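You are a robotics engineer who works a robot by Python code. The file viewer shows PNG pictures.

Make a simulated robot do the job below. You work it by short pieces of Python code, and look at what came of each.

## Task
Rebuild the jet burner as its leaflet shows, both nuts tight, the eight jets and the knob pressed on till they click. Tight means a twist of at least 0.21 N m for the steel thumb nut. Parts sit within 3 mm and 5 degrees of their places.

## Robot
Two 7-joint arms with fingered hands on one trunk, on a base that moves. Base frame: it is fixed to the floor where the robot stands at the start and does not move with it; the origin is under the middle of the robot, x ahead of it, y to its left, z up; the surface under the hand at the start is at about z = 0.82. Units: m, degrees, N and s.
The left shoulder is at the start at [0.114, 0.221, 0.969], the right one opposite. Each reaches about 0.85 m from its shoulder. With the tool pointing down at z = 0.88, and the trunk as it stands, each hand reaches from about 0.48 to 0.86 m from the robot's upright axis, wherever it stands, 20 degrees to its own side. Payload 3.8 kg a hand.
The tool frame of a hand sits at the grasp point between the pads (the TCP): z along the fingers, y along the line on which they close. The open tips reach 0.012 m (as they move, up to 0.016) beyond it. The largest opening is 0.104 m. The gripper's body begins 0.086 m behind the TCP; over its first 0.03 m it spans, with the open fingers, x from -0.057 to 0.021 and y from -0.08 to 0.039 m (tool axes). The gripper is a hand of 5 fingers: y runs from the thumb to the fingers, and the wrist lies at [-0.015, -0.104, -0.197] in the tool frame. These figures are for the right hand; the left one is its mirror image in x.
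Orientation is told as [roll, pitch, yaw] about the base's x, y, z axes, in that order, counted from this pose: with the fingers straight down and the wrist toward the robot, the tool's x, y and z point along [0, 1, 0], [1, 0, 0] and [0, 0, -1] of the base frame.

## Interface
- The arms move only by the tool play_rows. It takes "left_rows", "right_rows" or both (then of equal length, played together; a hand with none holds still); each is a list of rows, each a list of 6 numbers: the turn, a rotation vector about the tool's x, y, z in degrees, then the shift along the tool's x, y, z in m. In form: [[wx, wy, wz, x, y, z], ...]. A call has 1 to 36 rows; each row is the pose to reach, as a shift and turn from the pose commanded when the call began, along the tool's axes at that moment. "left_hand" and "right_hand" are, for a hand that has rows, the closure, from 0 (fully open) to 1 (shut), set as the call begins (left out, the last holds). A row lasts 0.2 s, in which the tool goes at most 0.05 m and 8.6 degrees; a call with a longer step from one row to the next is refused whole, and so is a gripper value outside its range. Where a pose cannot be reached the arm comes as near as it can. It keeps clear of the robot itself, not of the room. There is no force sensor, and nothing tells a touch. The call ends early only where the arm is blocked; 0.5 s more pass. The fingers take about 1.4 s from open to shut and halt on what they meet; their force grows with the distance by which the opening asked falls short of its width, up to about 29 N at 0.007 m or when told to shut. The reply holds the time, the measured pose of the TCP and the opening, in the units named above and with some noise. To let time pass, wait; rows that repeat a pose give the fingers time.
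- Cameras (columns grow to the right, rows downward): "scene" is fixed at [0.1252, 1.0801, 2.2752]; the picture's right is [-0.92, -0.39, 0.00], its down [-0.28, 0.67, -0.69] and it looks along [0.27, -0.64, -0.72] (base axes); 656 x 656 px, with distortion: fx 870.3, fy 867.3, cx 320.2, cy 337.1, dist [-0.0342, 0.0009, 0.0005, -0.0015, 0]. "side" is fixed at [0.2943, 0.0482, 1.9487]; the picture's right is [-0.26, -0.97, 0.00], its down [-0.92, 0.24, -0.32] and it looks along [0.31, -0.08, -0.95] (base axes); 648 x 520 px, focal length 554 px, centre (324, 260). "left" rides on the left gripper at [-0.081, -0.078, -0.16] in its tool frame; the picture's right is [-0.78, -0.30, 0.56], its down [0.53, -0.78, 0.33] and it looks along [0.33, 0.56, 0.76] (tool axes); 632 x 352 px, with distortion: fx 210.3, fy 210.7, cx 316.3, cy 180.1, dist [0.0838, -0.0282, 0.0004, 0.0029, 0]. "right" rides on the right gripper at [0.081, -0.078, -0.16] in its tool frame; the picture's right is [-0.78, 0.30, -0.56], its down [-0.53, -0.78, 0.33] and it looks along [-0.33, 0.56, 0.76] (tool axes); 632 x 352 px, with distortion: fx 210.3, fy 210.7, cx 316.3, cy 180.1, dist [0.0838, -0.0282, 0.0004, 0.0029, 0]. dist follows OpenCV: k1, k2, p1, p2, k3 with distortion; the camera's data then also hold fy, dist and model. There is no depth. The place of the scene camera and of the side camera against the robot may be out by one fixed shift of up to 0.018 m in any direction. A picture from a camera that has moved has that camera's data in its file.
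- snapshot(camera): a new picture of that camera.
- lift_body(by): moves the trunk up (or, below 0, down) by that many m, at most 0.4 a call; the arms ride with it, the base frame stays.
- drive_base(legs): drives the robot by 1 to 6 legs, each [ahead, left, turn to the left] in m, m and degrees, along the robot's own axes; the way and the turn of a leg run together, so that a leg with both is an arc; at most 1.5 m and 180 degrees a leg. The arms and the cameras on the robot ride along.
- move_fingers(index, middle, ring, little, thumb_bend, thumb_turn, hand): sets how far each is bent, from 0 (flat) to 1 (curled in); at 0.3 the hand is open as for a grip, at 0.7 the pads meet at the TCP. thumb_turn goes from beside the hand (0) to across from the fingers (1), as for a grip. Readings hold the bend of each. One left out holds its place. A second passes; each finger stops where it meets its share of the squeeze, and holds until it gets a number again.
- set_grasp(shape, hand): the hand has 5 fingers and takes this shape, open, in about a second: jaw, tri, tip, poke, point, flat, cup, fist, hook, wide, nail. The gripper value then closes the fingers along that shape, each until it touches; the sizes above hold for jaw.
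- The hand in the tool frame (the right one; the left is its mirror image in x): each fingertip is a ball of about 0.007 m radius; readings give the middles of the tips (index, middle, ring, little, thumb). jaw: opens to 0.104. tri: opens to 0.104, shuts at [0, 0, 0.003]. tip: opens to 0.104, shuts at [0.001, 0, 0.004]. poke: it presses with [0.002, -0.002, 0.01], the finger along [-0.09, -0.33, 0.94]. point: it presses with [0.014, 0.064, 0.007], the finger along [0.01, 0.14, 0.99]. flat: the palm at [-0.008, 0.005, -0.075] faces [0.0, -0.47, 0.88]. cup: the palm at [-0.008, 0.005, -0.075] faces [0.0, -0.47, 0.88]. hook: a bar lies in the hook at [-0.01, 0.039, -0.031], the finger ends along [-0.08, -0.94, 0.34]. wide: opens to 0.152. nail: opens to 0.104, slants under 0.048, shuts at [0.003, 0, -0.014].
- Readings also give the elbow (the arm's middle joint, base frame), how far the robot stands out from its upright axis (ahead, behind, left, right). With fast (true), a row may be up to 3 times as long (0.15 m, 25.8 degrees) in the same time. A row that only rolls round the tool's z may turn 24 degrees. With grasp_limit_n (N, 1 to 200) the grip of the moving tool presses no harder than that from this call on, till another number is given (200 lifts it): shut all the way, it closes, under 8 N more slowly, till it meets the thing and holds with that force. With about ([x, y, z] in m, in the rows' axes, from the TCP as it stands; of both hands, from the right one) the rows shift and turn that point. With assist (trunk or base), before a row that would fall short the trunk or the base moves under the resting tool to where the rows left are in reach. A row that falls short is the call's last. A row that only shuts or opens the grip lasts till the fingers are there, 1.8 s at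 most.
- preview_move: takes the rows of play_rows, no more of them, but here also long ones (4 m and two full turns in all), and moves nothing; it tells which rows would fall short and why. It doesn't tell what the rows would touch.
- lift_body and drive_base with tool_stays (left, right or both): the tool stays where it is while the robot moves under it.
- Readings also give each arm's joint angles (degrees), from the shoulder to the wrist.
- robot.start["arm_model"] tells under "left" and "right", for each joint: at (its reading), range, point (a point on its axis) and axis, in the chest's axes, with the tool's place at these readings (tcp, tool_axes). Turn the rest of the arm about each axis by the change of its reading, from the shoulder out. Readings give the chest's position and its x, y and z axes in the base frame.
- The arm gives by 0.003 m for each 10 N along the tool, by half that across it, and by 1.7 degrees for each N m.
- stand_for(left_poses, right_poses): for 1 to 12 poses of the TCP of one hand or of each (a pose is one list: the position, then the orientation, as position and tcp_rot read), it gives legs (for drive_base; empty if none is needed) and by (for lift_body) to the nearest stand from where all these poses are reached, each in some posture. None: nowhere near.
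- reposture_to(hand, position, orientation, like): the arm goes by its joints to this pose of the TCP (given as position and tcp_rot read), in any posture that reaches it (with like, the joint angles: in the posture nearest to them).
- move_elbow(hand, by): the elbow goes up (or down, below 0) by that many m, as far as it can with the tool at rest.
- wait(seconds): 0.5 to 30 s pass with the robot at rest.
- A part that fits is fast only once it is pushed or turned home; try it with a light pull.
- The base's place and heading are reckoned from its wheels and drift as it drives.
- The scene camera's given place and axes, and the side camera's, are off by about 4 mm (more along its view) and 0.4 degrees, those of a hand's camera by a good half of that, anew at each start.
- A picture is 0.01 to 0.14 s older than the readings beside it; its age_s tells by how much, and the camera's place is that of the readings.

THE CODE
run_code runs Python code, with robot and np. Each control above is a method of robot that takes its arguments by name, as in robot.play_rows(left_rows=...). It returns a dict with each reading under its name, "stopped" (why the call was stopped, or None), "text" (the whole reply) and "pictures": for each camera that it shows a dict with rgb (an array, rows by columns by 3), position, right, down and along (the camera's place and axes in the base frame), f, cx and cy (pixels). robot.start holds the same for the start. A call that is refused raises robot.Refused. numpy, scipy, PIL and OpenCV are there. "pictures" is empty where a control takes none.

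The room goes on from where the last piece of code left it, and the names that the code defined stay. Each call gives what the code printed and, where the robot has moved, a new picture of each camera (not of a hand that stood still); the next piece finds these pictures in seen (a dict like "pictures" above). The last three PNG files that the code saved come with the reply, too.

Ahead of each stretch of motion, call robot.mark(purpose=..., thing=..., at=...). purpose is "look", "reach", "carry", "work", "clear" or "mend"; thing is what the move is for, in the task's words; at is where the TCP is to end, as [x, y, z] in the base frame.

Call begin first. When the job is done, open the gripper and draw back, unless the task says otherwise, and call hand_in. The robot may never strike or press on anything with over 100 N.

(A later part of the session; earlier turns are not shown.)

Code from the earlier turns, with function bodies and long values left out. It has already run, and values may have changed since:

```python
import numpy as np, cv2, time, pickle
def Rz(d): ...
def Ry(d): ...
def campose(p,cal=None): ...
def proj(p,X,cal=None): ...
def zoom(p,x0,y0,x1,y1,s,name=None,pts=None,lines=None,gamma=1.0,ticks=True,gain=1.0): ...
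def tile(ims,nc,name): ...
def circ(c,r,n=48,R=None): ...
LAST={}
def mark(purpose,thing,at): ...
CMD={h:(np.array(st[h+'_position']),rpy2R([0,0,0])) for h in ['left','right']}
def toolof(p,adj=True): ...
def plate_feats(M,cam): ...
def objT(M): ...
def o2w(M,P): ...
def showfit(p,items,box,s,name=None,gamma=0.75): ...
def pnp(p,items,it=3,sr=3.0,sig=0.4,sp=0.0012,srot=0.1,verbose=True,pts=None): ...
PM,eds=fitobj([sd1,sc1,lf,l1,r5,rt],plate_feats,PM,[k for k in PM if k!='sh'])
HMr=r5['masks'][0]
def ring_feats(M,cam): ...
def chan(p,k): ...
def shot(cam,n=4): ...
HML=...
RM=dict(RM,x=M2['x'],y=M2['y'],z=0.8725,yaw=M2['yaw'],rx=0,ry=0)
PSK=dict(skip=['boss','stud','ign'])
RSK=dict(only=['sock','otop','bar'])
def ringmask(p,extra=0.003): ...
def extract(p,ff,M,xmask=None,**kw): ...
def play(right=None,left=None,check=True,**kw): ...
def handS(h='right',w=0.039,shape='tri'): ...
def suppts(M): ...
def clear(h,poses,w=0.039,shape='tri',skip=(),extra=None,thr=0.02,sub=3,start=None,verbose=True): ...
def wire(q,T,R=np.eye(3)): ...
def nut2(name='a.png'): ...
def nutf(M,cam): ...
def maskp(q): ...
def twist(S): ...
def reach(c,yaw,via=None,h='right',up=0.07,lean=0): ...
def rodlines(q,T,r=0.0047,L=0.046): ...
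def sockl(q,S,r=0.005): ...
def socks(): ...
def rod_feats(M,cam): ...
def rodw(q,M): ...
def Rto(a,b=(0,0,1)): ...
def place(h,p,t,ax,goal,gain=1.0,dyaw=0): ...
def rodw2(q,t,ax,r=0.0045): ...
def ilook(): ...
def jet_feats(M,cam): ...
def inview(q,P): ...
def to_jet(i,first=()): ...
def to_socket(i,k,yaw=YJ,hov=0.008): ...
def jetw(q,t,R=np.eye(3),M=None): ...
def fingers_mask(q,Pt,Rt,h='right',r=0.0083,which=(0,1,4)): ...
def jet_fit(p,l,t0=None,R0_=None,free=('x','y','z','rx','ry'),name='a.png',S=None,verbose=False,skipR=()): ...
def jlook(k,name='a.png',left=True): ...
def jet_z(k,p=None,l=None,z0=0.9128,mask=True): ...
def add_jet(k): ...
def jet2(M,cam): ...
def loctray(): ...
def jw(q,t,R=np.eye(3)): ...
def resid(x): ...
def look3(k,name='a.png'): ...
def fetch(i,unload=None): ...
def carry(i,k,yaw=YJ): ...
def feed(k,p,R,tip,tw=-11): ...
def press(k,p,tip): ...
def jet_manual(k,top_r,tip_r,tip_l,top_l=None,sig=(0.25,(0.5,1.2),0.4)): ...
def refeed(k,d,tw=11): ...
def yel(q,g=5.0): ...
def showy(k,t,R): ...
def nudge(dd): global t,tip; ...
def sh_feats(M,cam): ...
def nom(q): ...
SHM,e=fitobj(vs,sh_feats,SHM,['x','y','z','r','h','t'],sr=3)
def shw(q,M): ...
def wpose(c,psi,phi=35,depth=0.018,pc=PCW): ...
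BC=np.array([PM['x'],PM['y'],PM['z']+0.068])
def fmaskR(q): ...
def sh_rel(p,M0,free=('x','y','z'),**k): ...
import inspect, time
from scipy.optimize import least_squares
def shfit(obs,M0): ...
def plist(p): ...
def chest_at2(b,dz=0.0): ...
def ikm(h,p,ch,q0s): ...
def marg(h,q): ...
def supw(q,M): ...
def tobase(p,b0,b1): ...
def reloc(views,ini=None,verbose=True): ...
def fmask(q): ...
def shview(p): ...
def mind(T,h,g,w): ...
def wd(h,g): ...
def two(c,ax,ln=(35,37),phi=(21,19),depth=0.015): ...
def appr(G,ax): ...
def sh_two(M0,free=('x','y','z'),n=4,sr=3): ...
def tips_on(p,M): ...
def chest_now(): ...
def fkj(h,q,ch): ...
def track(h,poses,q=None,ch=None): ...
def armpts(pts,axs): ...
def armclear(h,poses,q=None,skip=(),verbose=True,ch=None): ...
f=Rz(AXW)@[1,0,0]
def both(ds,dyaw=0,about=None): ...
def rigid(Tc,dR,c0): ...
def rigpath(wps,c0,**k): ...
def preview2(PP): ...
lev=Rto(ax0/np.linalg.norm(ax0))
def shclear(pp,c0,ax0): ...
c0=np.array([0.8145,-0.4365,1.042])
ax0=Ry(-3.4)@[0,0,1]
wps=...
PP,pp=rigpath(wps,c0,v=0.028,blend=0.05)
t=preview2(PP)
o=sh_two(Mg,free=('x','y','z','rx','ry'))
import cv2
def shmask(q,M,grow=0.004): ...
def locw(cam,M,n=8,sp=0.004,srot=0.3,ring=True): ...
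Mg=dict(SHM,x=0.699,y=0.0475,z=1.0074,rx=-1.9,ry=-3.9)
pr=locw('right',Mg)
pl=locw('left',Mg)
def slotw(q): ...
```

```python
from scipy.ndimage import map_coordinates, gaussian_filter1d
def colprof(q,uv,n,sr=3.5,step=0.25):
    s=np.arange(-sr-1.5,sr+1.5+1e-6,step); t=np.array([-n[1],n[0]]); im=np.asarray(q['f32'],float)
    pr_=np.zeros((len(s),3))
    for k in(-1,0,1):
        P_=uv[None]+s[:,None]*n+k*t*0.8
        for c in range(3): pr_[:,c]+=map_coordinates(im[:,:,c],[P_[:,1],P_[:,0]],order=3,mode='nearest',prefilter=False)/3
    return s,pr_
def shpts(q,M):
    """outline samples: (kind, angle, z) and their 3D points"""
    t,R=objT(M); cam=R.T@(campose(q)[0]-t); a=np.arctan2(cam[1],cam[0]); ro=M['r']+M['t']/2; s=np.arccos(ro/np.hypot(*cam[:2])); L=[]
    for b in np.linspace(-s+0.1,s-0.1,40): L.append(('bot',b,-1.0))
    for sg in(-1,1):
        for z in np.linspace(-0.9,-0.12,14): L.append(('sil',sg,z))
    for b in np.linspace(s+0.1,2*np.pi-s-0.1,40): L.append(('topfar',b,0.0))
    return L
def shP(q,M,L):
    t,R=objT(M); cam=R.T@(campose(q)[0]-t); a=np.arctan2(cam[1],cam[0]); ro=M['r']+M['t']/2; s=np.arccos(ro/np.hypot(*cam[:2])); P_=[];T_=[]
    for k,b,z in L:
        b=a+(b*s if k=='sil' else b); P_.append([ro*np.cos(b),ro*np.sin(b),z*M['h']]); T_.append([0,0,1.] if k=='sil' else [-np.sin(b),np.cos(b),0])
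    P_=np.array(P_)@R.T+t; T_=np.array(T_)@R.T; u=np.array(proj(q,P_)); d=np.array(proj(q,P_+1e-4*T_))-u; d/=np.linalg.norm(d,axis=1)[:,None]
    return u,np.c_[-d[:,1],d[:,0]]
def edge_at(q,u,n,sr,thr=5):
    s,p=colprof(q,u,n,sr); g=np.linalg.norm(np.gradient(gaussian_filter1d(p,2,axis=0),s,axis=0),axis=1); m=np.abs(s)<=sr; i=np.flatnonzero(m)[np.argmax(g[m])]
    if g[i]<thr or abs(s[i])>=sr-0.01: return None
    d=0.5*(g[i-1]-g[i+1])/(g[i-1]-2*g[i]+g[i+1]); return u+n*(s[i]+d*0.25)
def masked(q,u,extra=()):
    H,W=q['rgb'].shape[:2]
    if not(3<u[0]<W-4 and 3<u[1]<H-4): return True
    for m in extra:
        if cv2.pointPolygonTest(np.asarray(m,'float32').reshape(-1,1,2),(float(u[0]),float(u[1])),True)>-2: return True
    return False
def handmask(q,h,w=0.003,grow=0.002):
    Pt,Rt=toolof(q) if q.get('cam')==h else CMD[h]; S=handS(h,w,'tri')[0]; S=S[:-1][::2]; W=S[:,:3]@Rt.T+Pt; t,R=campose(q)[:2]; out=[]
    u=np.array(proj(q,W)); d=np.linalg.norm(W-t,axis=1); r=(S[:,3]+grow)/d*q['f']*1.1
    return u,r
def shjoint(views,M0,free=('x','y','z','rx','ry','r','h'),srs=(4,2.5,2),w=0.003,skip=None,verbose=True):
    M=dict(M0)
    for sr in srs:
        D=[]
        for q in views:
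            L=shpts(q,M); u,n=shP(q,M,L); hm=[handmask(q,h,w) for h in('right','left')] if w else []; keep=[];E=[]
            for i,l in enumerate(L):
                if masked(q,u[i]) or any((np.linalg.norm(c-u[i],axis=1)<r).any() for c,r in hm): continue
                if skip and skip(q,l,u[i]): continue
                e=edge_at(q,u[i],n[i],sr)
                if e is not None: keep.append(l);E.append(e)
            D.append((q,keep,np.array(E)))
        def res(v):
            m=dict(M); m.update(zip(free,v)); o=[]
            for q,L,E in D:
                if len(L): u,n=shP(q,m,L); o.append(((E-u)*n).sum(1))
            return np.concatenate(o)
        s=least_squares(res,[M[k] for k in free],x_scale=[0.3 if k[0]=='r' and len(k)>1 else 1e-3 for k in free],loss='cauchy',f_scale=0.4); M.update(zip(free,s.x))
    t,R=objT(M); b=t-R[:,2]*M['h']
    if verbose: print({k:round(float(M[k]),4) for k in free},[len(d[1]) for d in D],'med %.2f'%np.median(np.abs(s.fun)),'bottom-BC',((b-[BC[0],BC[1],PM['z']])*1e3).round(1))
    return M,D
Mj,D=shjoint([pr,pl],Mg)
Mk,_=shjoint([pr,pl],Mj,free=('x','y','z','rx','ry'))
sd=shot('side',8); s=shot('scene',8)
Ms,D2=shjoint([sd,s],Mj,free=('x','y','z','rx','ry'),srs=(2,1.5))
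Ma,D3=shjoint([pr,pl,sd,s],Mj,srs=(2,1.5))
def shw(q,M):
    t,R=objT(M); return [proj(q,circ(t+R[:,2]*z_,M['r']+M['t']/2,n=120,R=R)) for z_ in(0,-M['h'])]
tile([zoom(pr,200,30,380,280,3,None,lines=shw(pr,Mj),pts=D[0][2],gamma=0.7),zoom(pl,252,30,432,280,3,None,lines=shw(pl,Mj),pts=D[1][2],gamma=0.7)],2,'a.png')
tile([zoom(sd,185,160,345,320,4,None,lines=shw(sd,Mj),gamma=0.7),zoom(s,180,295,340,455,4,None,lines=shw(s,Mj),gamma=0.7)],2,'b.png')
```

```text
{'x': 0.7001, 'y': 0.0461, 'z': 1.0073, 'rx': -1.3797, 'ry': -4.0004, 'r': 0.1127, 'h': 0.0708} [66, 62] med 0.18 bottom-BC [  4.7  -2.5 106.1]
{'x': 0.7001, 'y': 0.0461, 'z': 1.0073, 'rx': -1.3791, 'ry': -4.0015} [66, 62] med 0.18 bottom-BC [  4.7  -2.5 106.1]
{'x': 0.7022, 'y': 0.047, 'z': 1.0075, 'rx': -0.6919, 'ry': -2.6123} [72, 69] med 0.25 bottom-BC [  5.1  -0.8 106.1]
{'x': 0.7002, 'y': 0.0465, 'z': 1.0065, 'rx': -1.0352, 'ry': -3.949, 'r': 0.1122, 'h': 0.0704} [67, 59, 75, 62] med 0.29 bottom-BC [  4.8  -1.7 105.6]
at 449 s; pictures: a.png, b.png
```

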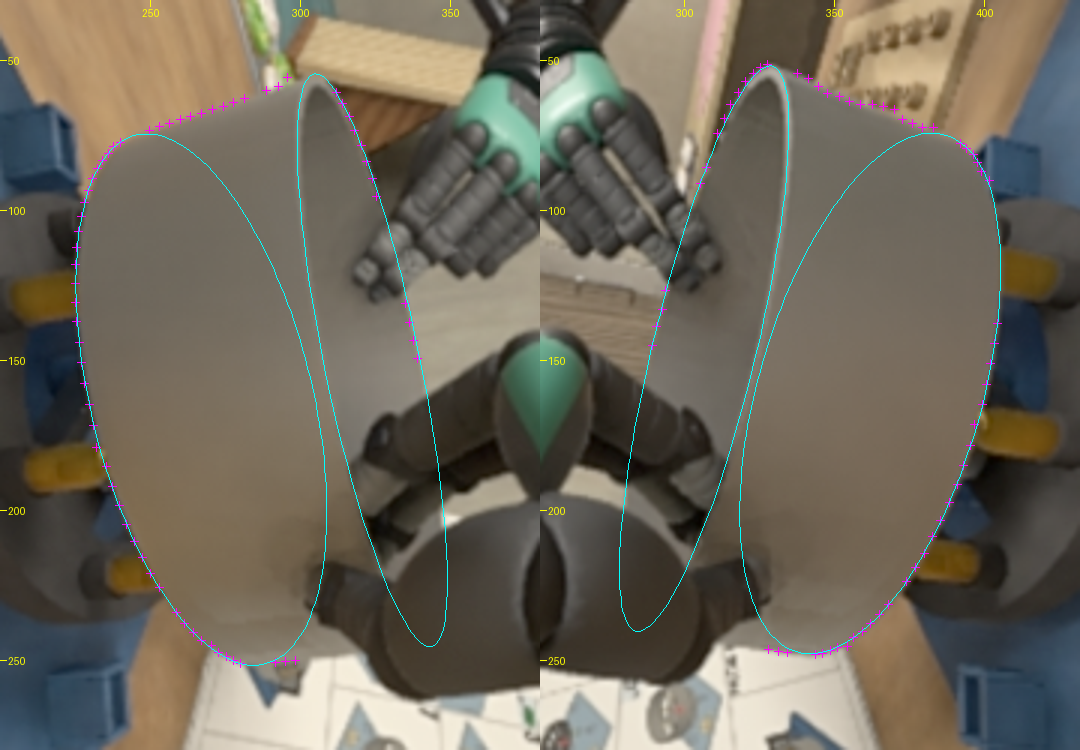

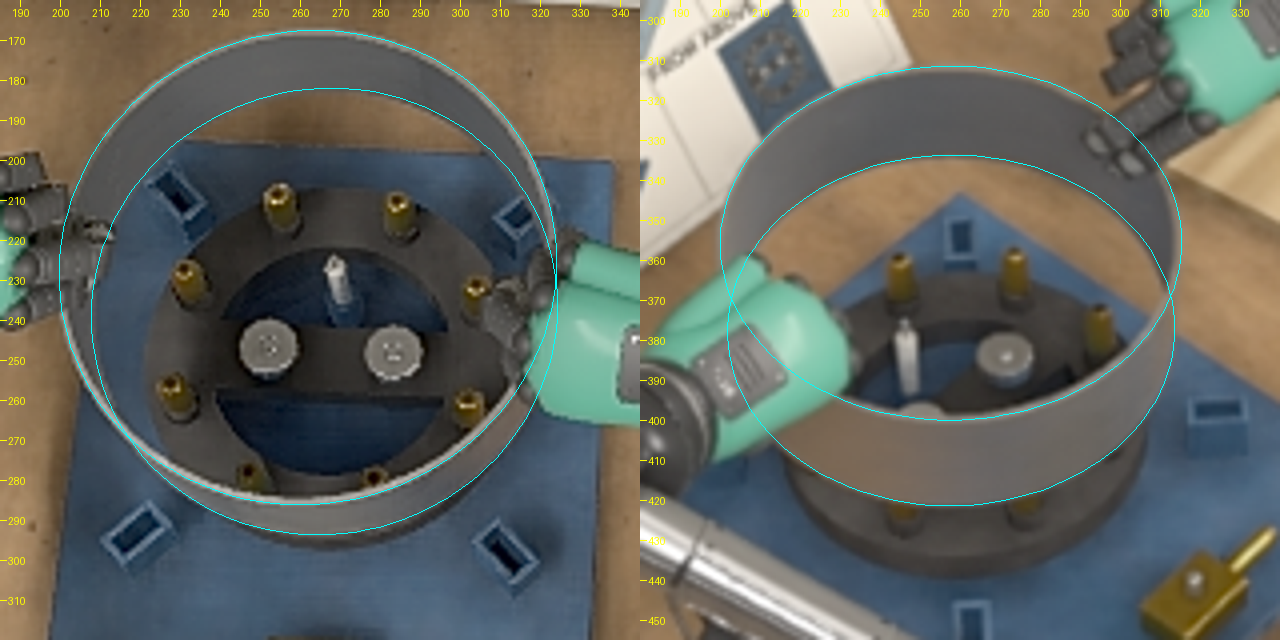

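```python
t,R=objT(Mj); cg=t-0.016*R[:,2]; lev=Rto(R[:,2])
goal=np.array([BC[0]-0.001,BC[1],PM['z']+0.043+0.0705-0.016])
wps=[(goal+[0,0,0.03],lev),(goal,lev)]
PP,pp=rigpath(wps,cg,v=0.014,w=1.2,blend=0.01); print(len(pp)); tt=preview2(PP); assert tt.startswith('every'),tt
for h in PP: armclear(h,PP[h],skip=('shield',)); b=clear(h,PP[h],w=0.003,skip=('shield',),thr=0.05); assert all(v[0]>0.006 for v in b.values())
mark('carry','wind shield',PP['right'][-1][0]-[0,0,0.043])
play(**PP,check=False)
print(LAST['right_elbow'],LAST['left_elbow'],LAST['right_fingertips'],LAST['left_fingertips'])
def shlook(Mg,name='a.png'):
    pr=locw('right',Mg,ring=False); pl=locw('left',Mg,ring=False)
    M,D=shjoint([pr,pl],Mg,free=('x','y','z','rx','ry'),srs=(6,3,2))
    print('tool-cmd',[((toolof(p)[0]-CMD[p['cam']][0])*1e3).round(1) for p in(pr,pl)])
    tile([zoom(pr,130,20,360,290,3,None,lines=shw(pr,M)[1:],gamma=0.7),zoom(pl,272,20,502,290,3,None,lines=shw(pl,M)[1:],gamma=0.7)],2,name)
    return M,pr,pl
Mg=dict(Mj,x=goal[0]-0.0005,y=goal[1],z=goal[2]+0.016,rx=-0.6,ry=-2)
Mj,pr,pl=shlook(Mg)
```

```text
8
right arm: table 122mm r8 | end q [133.   7. -93. 102.  64. -34.  15.] elbow [ 0.409 -0.491  1.078] maxerr 0.1
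clear: S5 20mm row8 index, S6 38mm row8 middle, socks 38mm row8 index, ring 46mm row8 index
left arm: table 75mm r8 | end q [ 118.   89.  -80.   68.  148. -102. -116.] elbow [0.428 0.29  0.981] maxerr 0.0
clear: S1 26mm row8 middle, S2 27mm row8 index, socks 43mm row8 index, ring 44mm row8 index
right t 451.0 pos [ 0.654  -0.0578  0.9297] err mm [ 0.5 -1.  -1.7] rot [-36.1, -16.9, 79.8] cmd [-35.9 -16.9  79.2] w 0.0001 q [132.5, 7.6, -92.8, 102.8, 63.4, -33.7, 15.5] stopped None
left t 451.0 pos [0.7423 0.1537 0.9278] err mm [-1.1 -0.8 -0.7] rot [33.8, -16.4, -122.4] cmd [  33.7  -16.4 -123.4] w 0.0 q [116.6, 89.4, -78.8, 68.5, 147.8, -101.7, -115.8] stopped None
[0.4104, -0.488, 1.0761] [0.4194, 0.2962, 0.9812] [[0.0088, 0.0056, 0.002], [-0.0082, 0.0065, 0.0037], [-0.0253, -0.0043, -0.0659], [-0.0365, -0.0044, -0.0708], [-0.0005, -0.0045, 0.001]] [[-0.0125, 0.0063, 0.0033], [0.0083, 0.0055, 0.0031], [0.0251, -0.0041, -0.0655], [0.0372, -0.0063, -0.0701], [-0.0023, -0.0047, 0.0017]]
pnp right [3.2  0.3  0.07] [-0.03  0.16  0.02] n 95 med 0.11
pnp left [ 0.99 -2.85  1.24] [ 0.18 -0.03 -0.15] n 84 med 0.1
{'x': 0.6979, 'y': 0.0476, 'z': 0.9427, 'rx': -0.6386, 'ry': -0.326} [70, 63] med 0.17 bottom-BC [-2.  -0.1 41.3]
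tool-cmd [array([ 0.6, -0.4, -1.7]), array([ 0.2, -3.2,  0. ])]
at 451 s; pictures: scene, right, left, side, a.png
```

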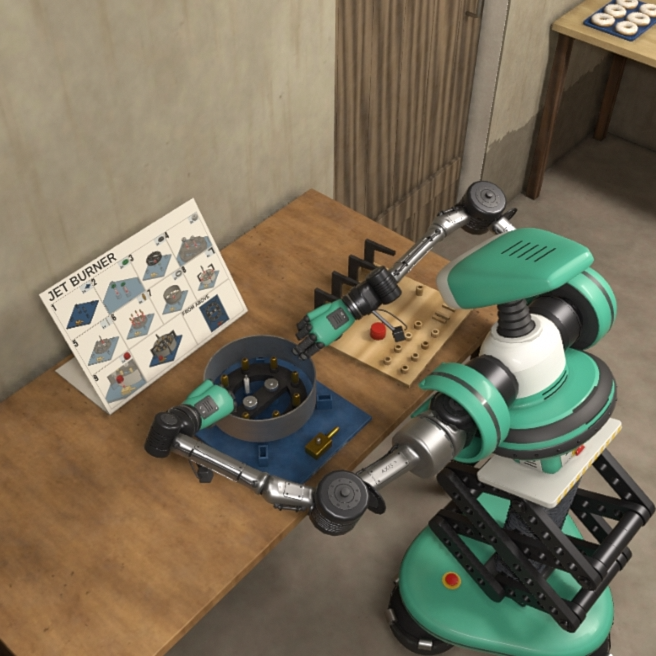

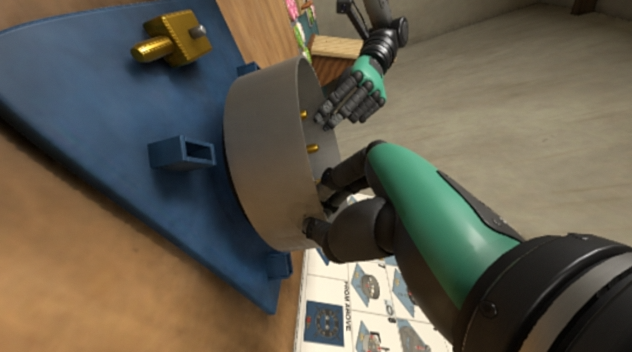

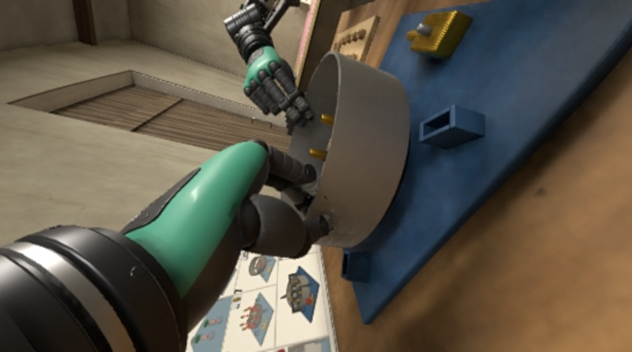

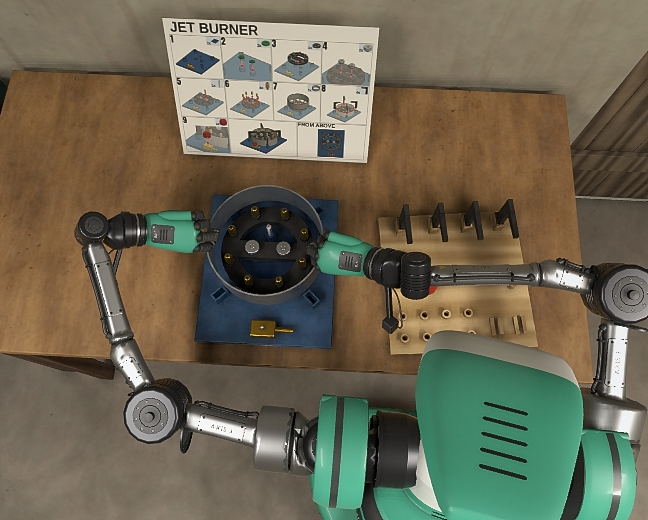

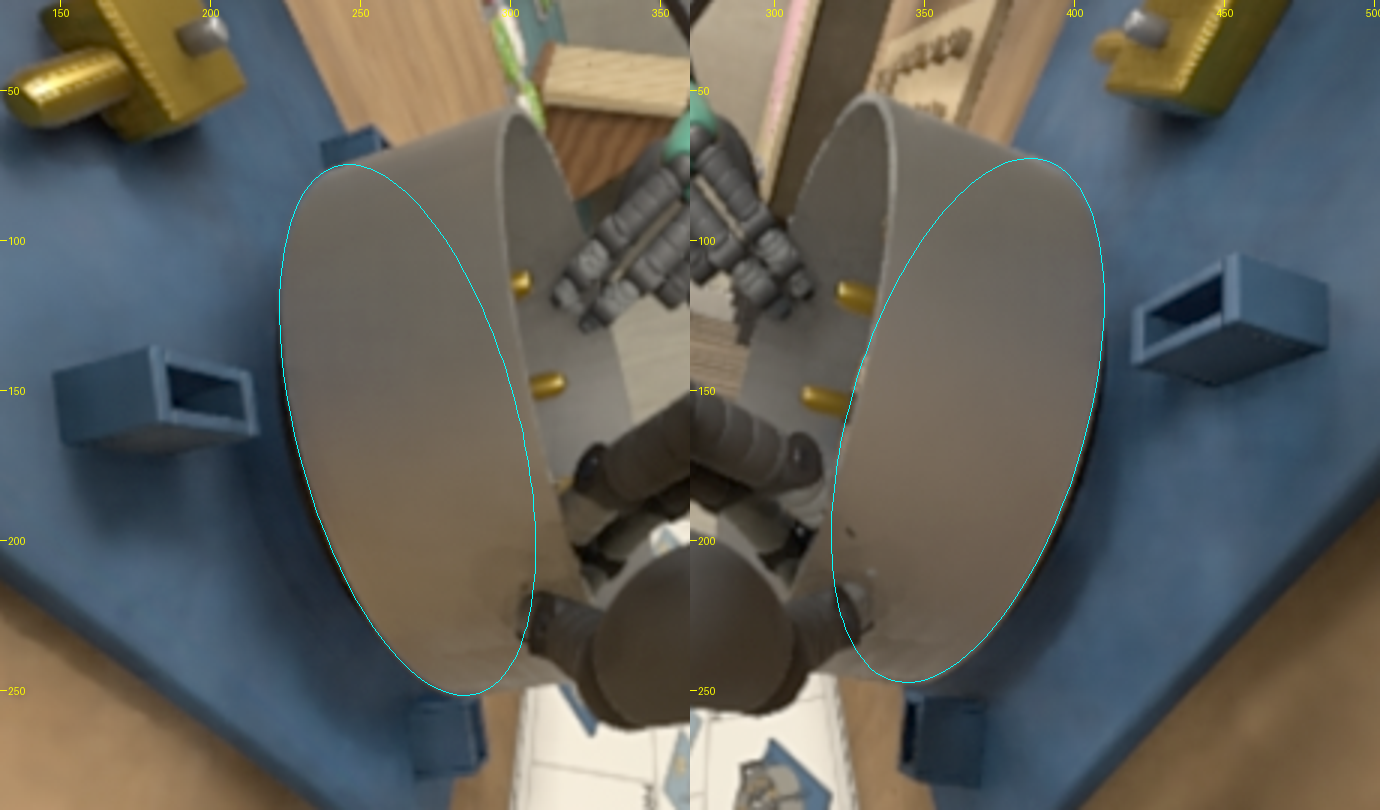

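```python
t,R=objT(Mj); cb=t-Mj['h']*R[:,2]; lev=Rto(R[:,2])
L=[rigid([BC[0],BC[1],PM['z']+z],lev,cb) for z in(0.039,0.035,0.031,0.027,0.024)]
play(right=[l['right'] for l in L],left=[l['left'] for l in L],check=False,quiet=True)
Mj,pr,pl=shlook(dict(Mj,x=BC[0],y=BC[1],z=PM['z']+0.024+Mj['h'],rx=0,ry=0))
print(LAST['right_fingertips'],LAST['left_fingertips'])
```

```text
pnp right [1.78 0.83 0.19] [-0.02  0.1   0.05] n 72 med 0.1
pnp left [ 0.17 -3.18  0.73] [ 0.03 -0.16 -0.18] n 67 med 0.1
{'x': 0.7009, 'y': 0.0459, 'z': 0.9266, 'rx': 0.2995, 'ry': 0.371} [70, 61] med 0.21 bottom-BC [ 0.1 -0.6 25.2]
tool-cmd [array([ 0.5, -0.9, -1. ]), array([ 0.4, -3.1,  0.6])]
[[0.0088, 0.0056, 0.002], [-0.0082, 0.0065, 0.0037], [-0.0253, -0.0043, -0.0659], [-0.0365, -0.0044, -0.0708], [-0.0005, -0.0045, 0.001]] [[-0.0076, 0.0074, 0.0031], [0.008, 0.0061, 0.0029], [0.0251, -0.0041, -0.0655], [0.0372, -0.0063, -0.0701], [0.0003, -0.0041, 0.0023]]
at 452 s; pictures: scene, right, left, side, a.png
```

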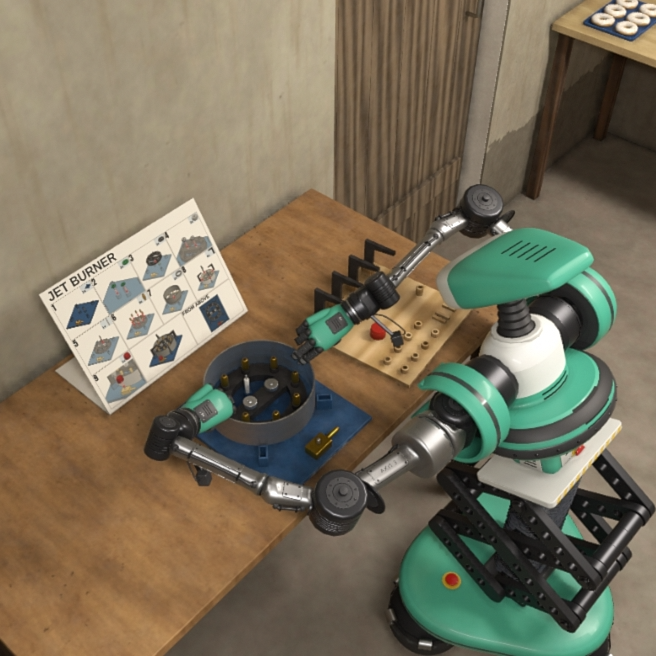

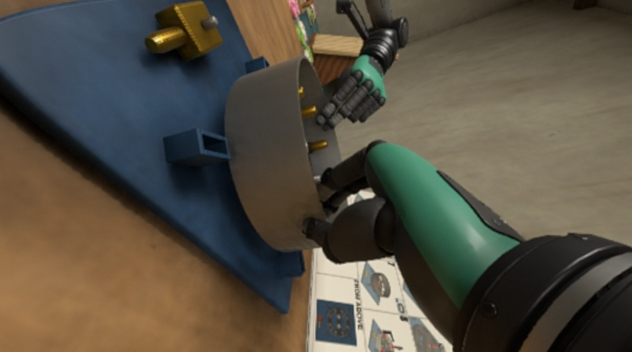

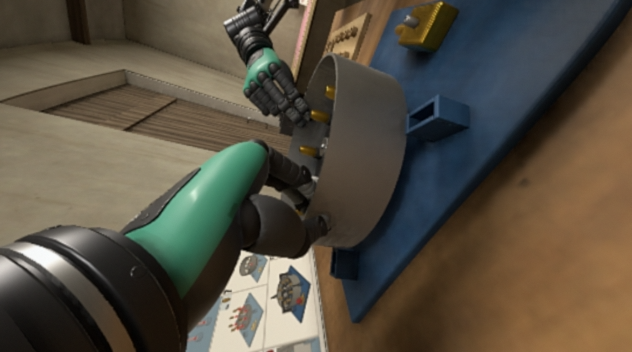

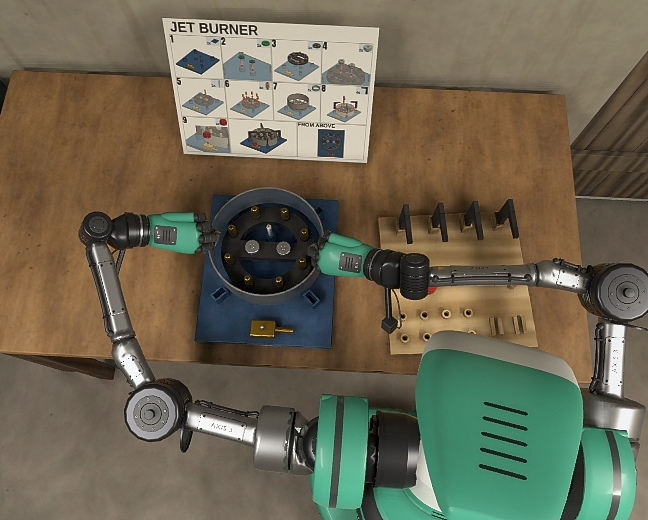

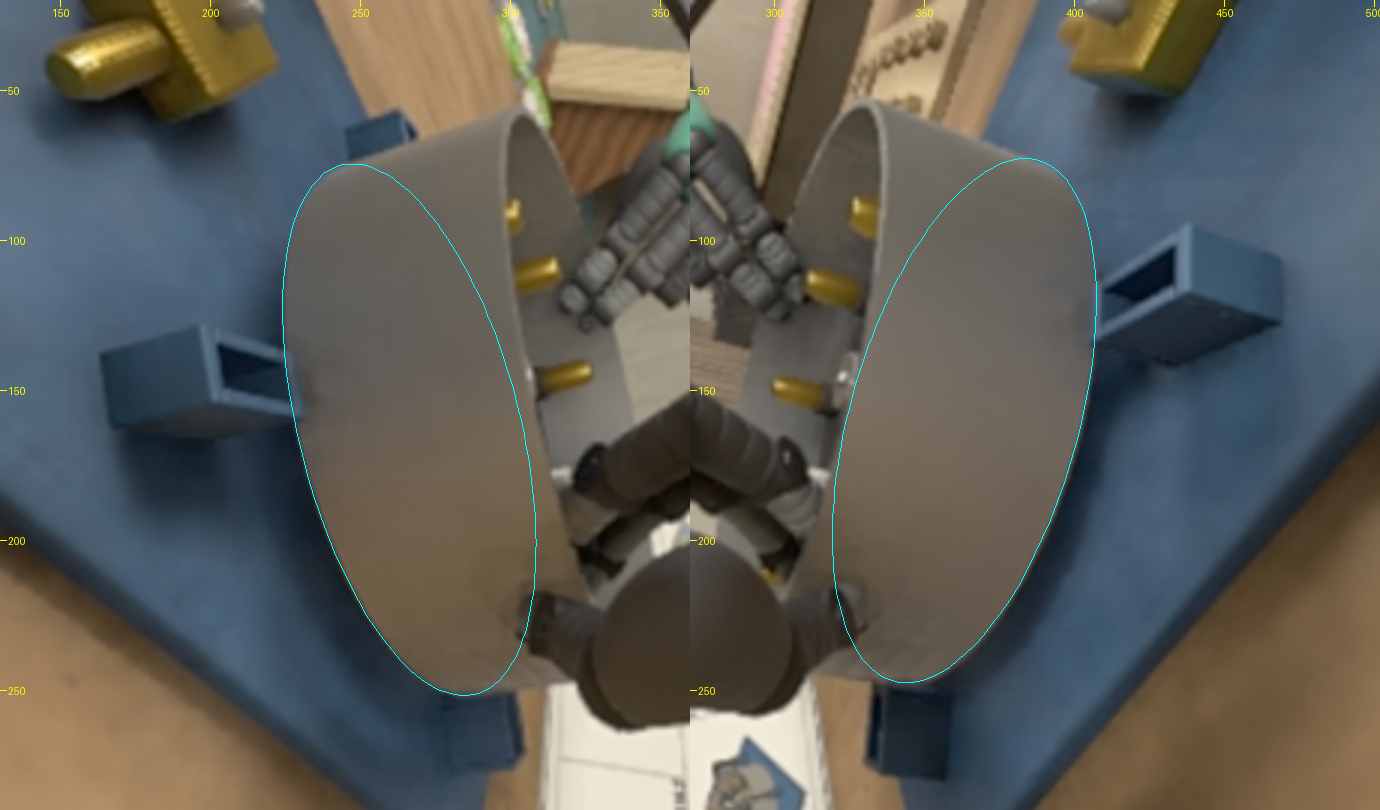

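```python
t,R=objT(Mj); cb=t-Mj['h']*R[:,2]; lev=Rto(R[:,2])
L=[rigid([BC[0],BC[1],PM['z']+z],lev,cb) for z in(0.021,0.015,0.009,0.004,0.001,-0.001)]
for h,p in(('right',pr),('left',pl)):
    e=toolof(p)[0]-CMD[h][0]; pp=[(l[h][0]+e,l[h][1]) for l in L]
    for w in(0.002,0.012): clear(h,pp,w=w,skip=('shield',),thr=0.012)
    armclear(h,[l[h] for l in L],skip=('shield',))
play(right=[l['right'] for l in L],left=[l['left'] for l in L],check=False,quiet=True)
Mj,pr,pl=shlook(dict(Mj,x=BC[0],y=BC[1],z=PM['z']+Mj['h'],rx=0,ry=0))
print(LAST['right_fingertips'],LAST['left_fingertips'])
for p in(pr,pl): print(tips_on(p,Mj))
```

```text
clear: ring 4mm row6 index, S5 7mm row6 index, socks 10mm row6 index
clear: ring 3mm row6 index, S5 3mm row4 index, socks 6mm row6 index
right arm: table 114mm r6 | end q [127.   7. -95. 104.  53. -33.  20.] elbow [ 0.418 -0.494  1.048] maxerr 0.1
clear: ring 5mm row6 index, S2 10mm row6 index
clear: ring 3mm row6 index, S2 7mm row6 index, socks 12mm row6 middle
left arm: table 75mm r2 | end q [ 112.   91.  -82.   70.  149.  -98. -122.] elbow [0.423 0.292 0.977] maxerr 0.1
pnp right [ 2.14 -0.6  -2.79] [ 0.09 -0.1   0.08] n 49 med 0.1
pnp left [-0.95 -2.24  1.28] [ 0.17 -0.13  0.02] n 44 med 0.07
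{'x': 0.7002, 'y': 0.0483, 'z': 0.9026, 'rx': 0.2697, 'ry': 0.0058} [63, 57] med 0.17 bottom-BC [-0.2  1.7  1.2]
tool-cmd [array([1. , 0.5, 0.1]), array([-0.9, -1.6,  2.3])]
[[0.0088, 0.0056, 0.002], [-0.009, 0.0056, 0.0043], [-0.0253, -0.0043, -0.0659], [-0.0365, -0.0044, -0.0708], [-0.0005, -0.0045, 0.001]] [[-0.0076, 0.0074, 0.0031], [0.008, 0.0061, 0.0029], [0.0251, -0.0041, -0.0655], [0.0372, -0.0063, -0.0701], [0.0003, -0.0041, 0.0023]]
index r-6.0 d19.6 a-116.6 | middle r-6.8 d11.4 a-108.1 | thumb r3.5 d16.6 a-111.8
index r-7.6 d19.6 a70.5 | middle r-6.3 d11.4 a63.4 | thumb r3.3 d17.9 a66.1
at 454 s; pictures: scene, right, left, side, a.png
```

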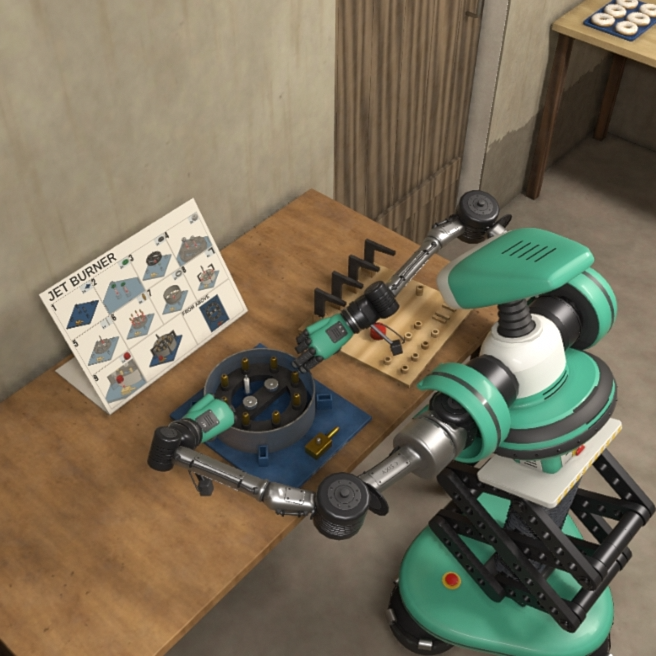

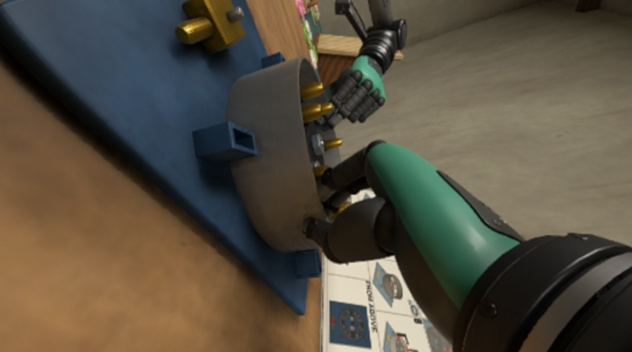

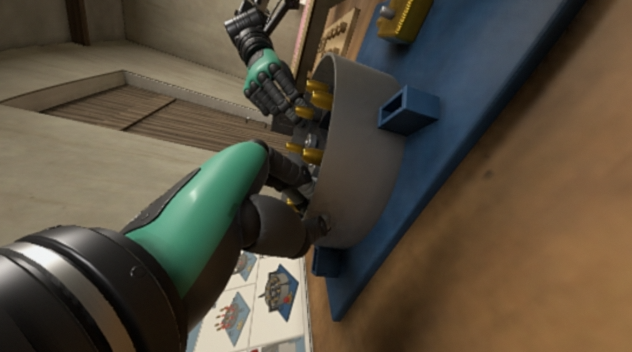

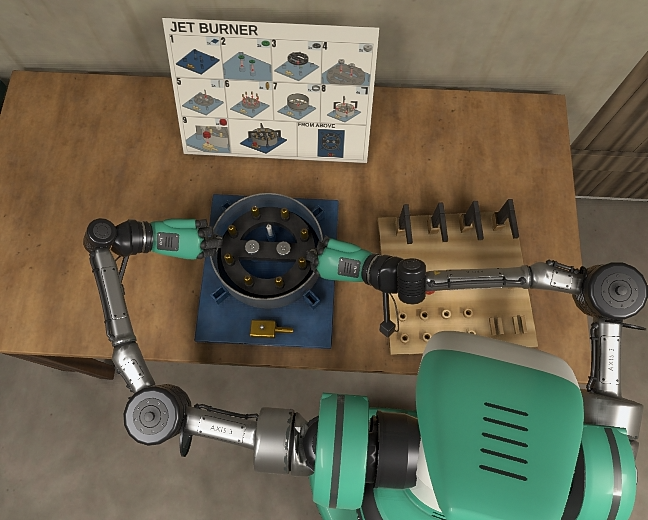

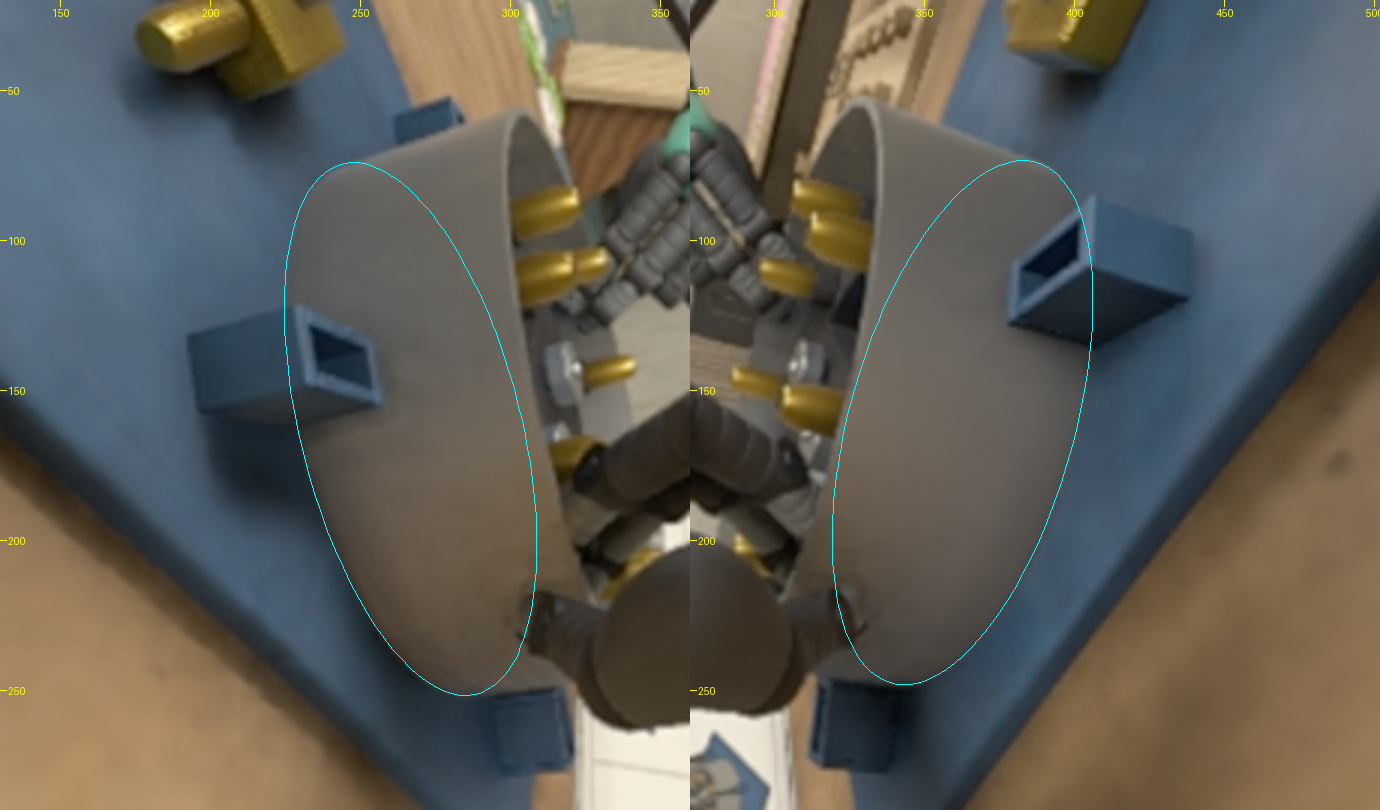

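```python
def ridge_fit(q,M,z,free=('x','y','r'),w=0.003,sr=2.0):
    """bright top rim as a ridge"""
    M=dict(M)
    for it in range(2):
        A=np.radians(np.arange(0,360,3.)); c=np.array([M['x'],M['y'],z]); P_=c+M['r']*np.c_[np.cos(A),np.sin(A),0*A]; u=np.array(proj(q,P_)); d=np.array(proj(q,P_+1e-4*np.c_[-np.sin(A),np.cos(A),0*A]))-u; d/=np.linalg.norm(d,axis=1)[:,None]; n=np.c_[-d[:,1],d[:,0]]
        hm=[handmask(q,h,w) for h in('right','left')] if w else []; K=[];E=[]
        for i in range(len(A)):
            if masked(q,u[i]) or any((np.linalg.norm(c_-u[i],axis=1)<r_).any() for c_,r_ in hm): continue
            s,p=colprof(q,u[i],n[i],sr); g=gaussian_filter1d(p[:,2],2.5,order=2); m=np.abs(s)<=sr; j=np.flatnonzero(m)[np.argmin(g[m])]
            if abs(s[j])<sr-0.01 and g[j]<-0.3: K.append(i); E.append(u[i]+n[i]*(s[j]+0.125*(g[j-1]-g[j+1])/(g[j-1]-2*g[j]+g[j+1])))
        E=np.array(E)
        def res(v):
            m=dict(M); m.update(zip(free,v)); return ((E-np.array(proj(q,np.array([m['x'],m['y'],z])+m['r']*np.c_[np.cos(A[K]),np.sin(A[K]),0*A[K]])))*n[K]).sum(1)
        s=least_squares(res,[M[k] for k in free],x_scale=1e-3,loss='cauchy',f_scale=0.2); M.update(zip(free,s.x))
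    print(q['cam'],'rim',len(K),'offset mm',((np.array([M['x'],M['y']])-BC[:2])*1e3).round(1),'r %.4f med %.2f'%(M['r'],np.median(np.abs(s.fun)))); return M
def locfix(cam,M,n=10):
    q=shot(cam,n); q['masks']=[shmask(q,M,0.002)]
    q['eds']=pnp(q,[(plate_feats,PM,dict(PSK,xmask=[ringmask]))],sr=2,sp=0.003,srot=0.02); return q
Mz=dict(Mj,z=PM['z']+0.070,rx=0,ry=0,h=0.070)
sd=locfix('side',Mz); s=locfix('scene',Mz)
m1=ridge_fit(sd,Mz,Mz['z']); m2=ridge_fit(s,Mz,Mz['z'])
zoom(sd,195,180,345,320,8,'a.png',gamma=0.7)
```

```text
pnp side [ 0.3   0.   -0.52] [0. 0. 0.] n 160 med 0.1
pnp scene [-0.51  1.05  1.4 ] [-0.    0.01  0.01] n 110 med 0.14
side rim 92 offset mm [2.8 2.3] r 0.1136 med 0.02
scene rim 88 offset mm [ 3.  -0.3] r 0.1140 med 0.07
at 454 s; pictures: a.png
```

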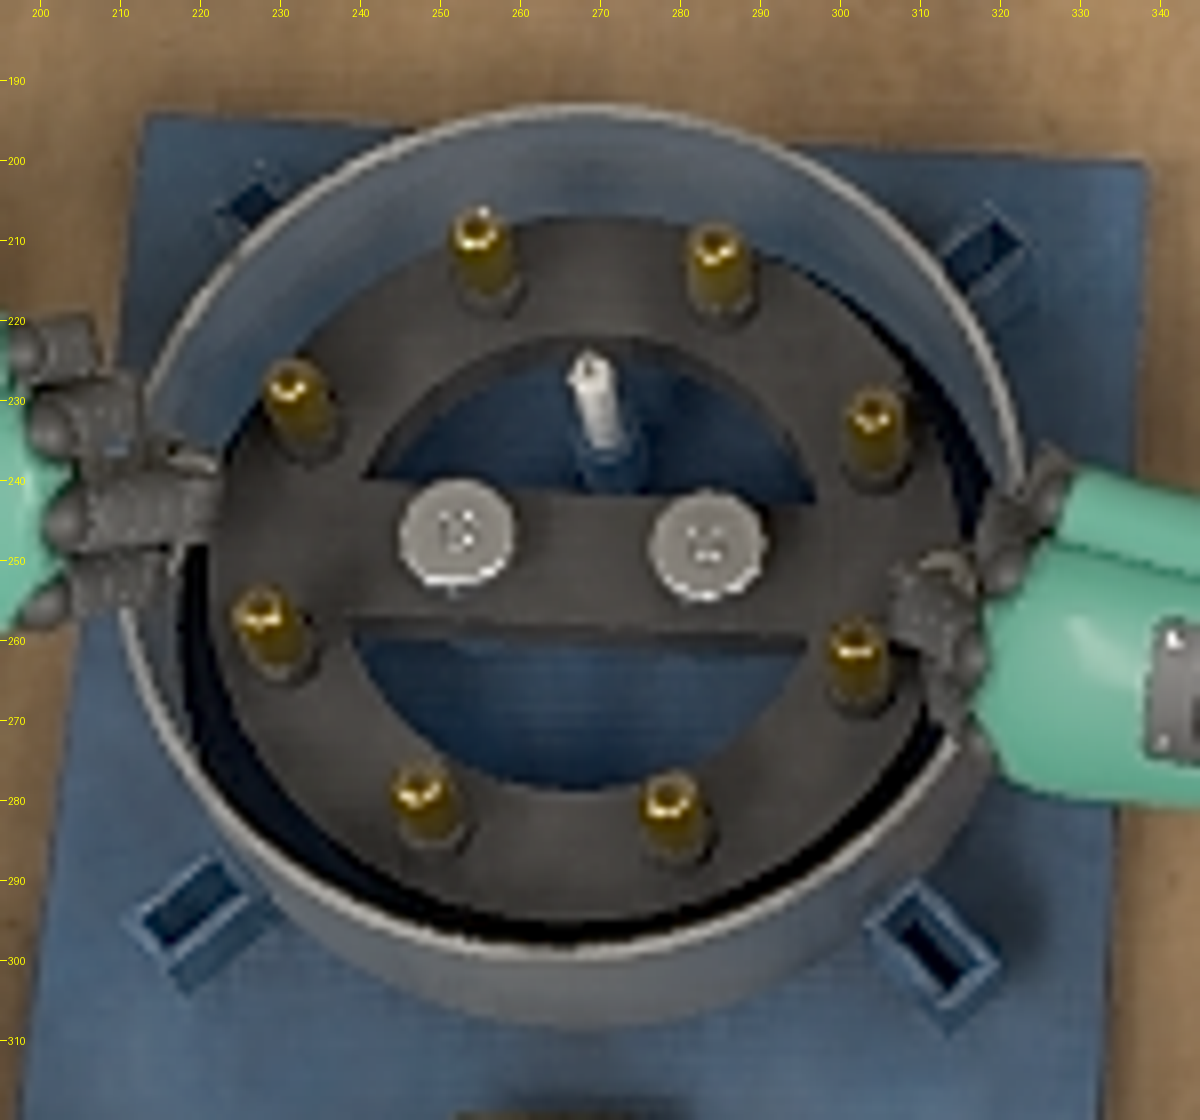

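```python
pr=locw('right',Mz,n=12,sp=0.002,srot=0.12,ring=False); pl=locw('left',Mz,n=12,sp=0.002,srot=0.12,ring=False)
Mq,D=shjoint([pr,pl],Mj,free=('x','y','z','r','h'),srs=(3,2))
def blockw(q,wall=0.0036):
    L=[]
    for a in(45,135,-135,-45):
        Q=Rz(a); hx=0.0126+wall; hy=0.00555+wall
        for z in(0,0.031): L.append(np.array(proj(q,np.array([o2w(PM,Q@[0.1332+sx*hx,sy*hy,z]) for sx,sy in((1,1),(1,-1),(-1,-1),(-1,1),(1,1))]))))
    return L
Mc=dict(Mz,x=BC[0],y=BC[1])
def silw(q,M):
    L=[('sil',sg,z) for sg in(-1,1) for z in(-1,0)]; u,n=shP(q,M,L); return [u[:2],u[2:]]
ims=[]
for q,box in((pr,(280,235,335,290)),(pl,(300,235,355,290)),(pr,(245,40,300,95))):
    ims.append(zoom(q,*box,9,None,gamma=0.6))
for q,box in((pr,(280,235,335,290)),(pl,(300,235,355,290)),(pr,(245,40,300,95))):
    ims.append(zoom(q,*box,9,None,lines=blockw(q)+silw(q,Mc),gamma=0.6))
tile(ims,3,'a.png')
tile([zoom(pr,180,100,280,190,7,None,lines=blockw(pr)+shw(pr,Mc)[1:],gamma=0.6),zoom(pl,360,70,460,160,7,None,lines=blockw(pl)+shw(pl,Mc)[1:],gamma=0.6)],2,'b.png')
```

```text
pnp right [ 1.19 -0.49 -2.03] [ 0.   -0.05  0.07] n 49 med 0.1
pnp left [-0.63 -2.33  0.91] [ 0.1  -0.09  0.01] n 44 med 0.09
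{'x': 0.6997, 'y': 0.0485, 'z': 0.901, 'r': 0.1128, 'h': 0.069} [64, 59] med 0.18 bottom-BC [-0.7  2.   1.4]
at 454 s; pictures: a.png, b.png
```

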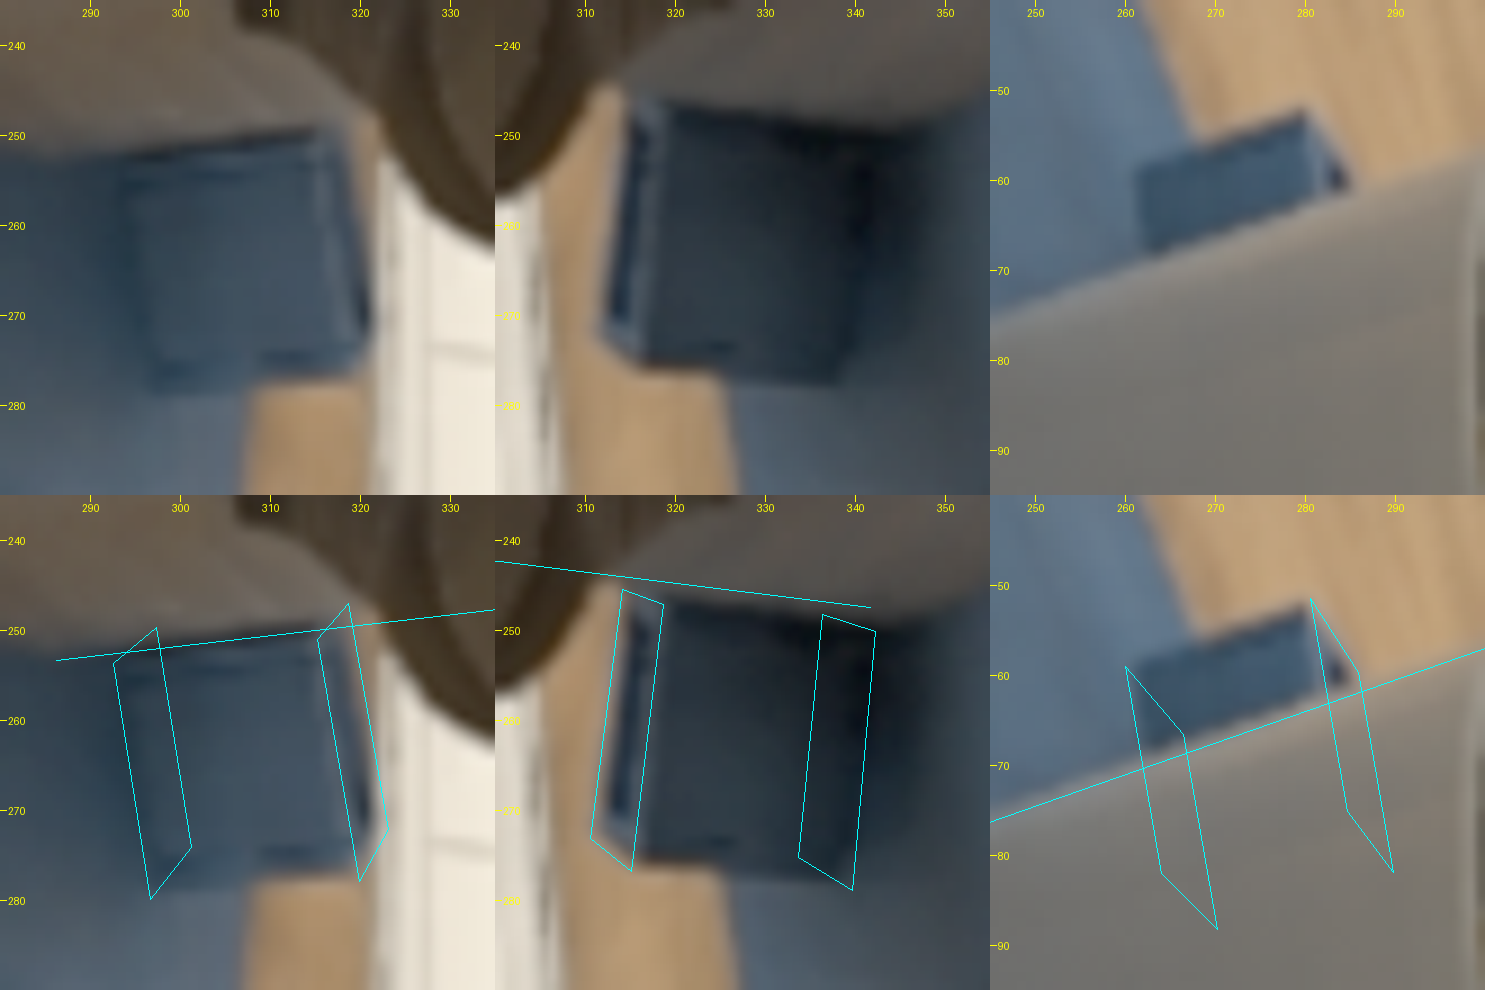

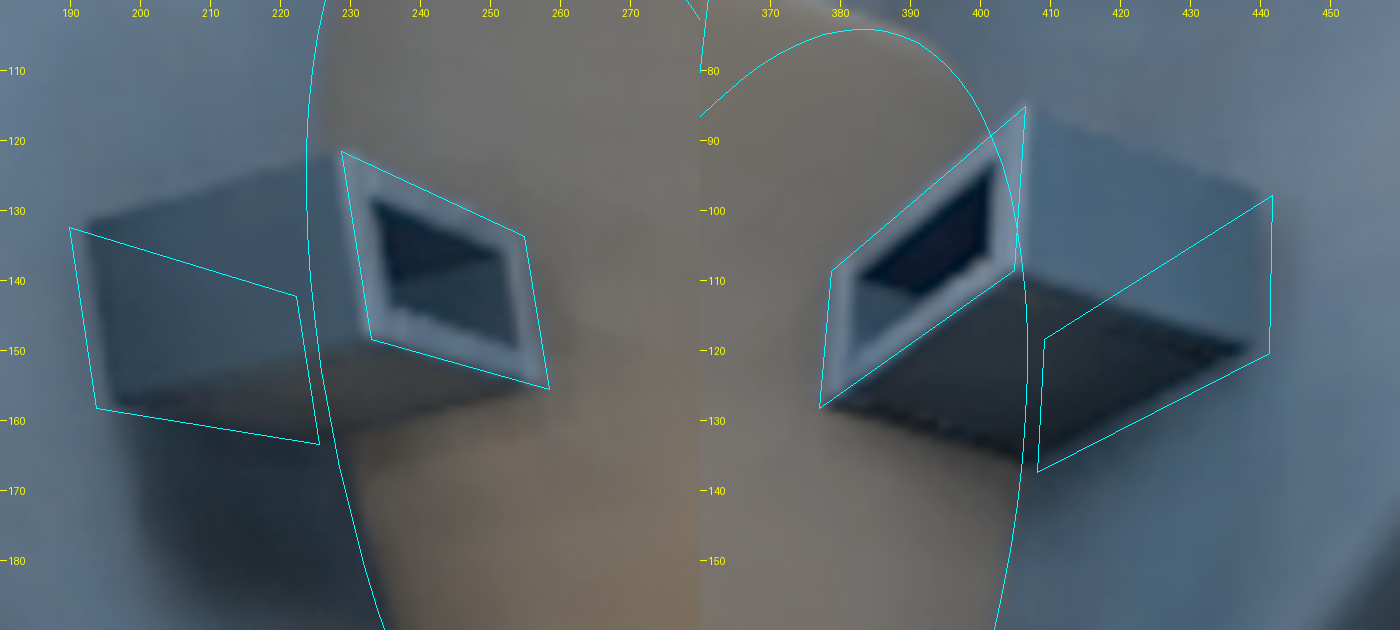

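```python
mark('carry','wind shield',CMD['right'][0]+[-0.0006,-0.0022,0])
play(**both([[-0.0003,-0.001,0.0015],[-0.0006,-0.0022,0.0015],[-0.0006,-0.0022,-0.0005]]),check=False,quiet=True)
pr=locw('right',Mz,n=10,sp=0.002,srot=0.12,ring=False); pl=locw('left',Mz,n=10,sp=0.002,srot=0.12,ring=False)
Mq,D=shjoint([pr,pl],Mc,free=('x','y','z','r','h'),srs=(3,2))
sd=locfix('side',Mz); s=locfix('scene',Mz)
m1=ridge_fit(sd,Mc,Mz['z']); m2=ridge_fit(s,Mc,Mz['z'])
for p in(pr,pl): print(tips_on(p,Mq),((toolof(p)[0]-CMD[p['cam']][0])*1e3).round(1))
```

```text
pnp right [ 1.82  0.74 -1.86] [-0.05  0.03 -0.07] n 47 med 0.1
pnp left [-0.75 -1.92  1.  ] [ 0.08 -0.16 -0.09] n 44 med 0.08
{'x': 0.6987, 'y': 0.0464, 'z': 0.901, 'r': 0.1125, 'h': 0.0692} [62, 52] med 0.17 bottom-BC [-1.7 -0.5  1.2]
pnp side [ 0.27  0.01 -0.42] [0. 0. 0.] n 157 med 0.11
pnp scene [-0.45  0.89  1.23] [-0.    0.01  0.01] n 111 med 0.15
side rim 93 offset mm [1.8 0.3] r 0.1136 med 0.03
scene rim 90 offset mm [ 2.1 -2.3] r 0.1140 med 0.06
index r-6.2 d18.3 a-116.7 | middle r-6.9 d10.2 a-108.1 | thumb r3.4 d15.3 a-111.8 [0.2 0.8 0.7]
index r-6.0 d18.6 a70.6 | middle r-6.1 d9.4 a63.1 | thumb r4.6 d16.3 a65.9 [-1.3 -1.5  2.8]
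at 455 s; pictures: scene, side
```

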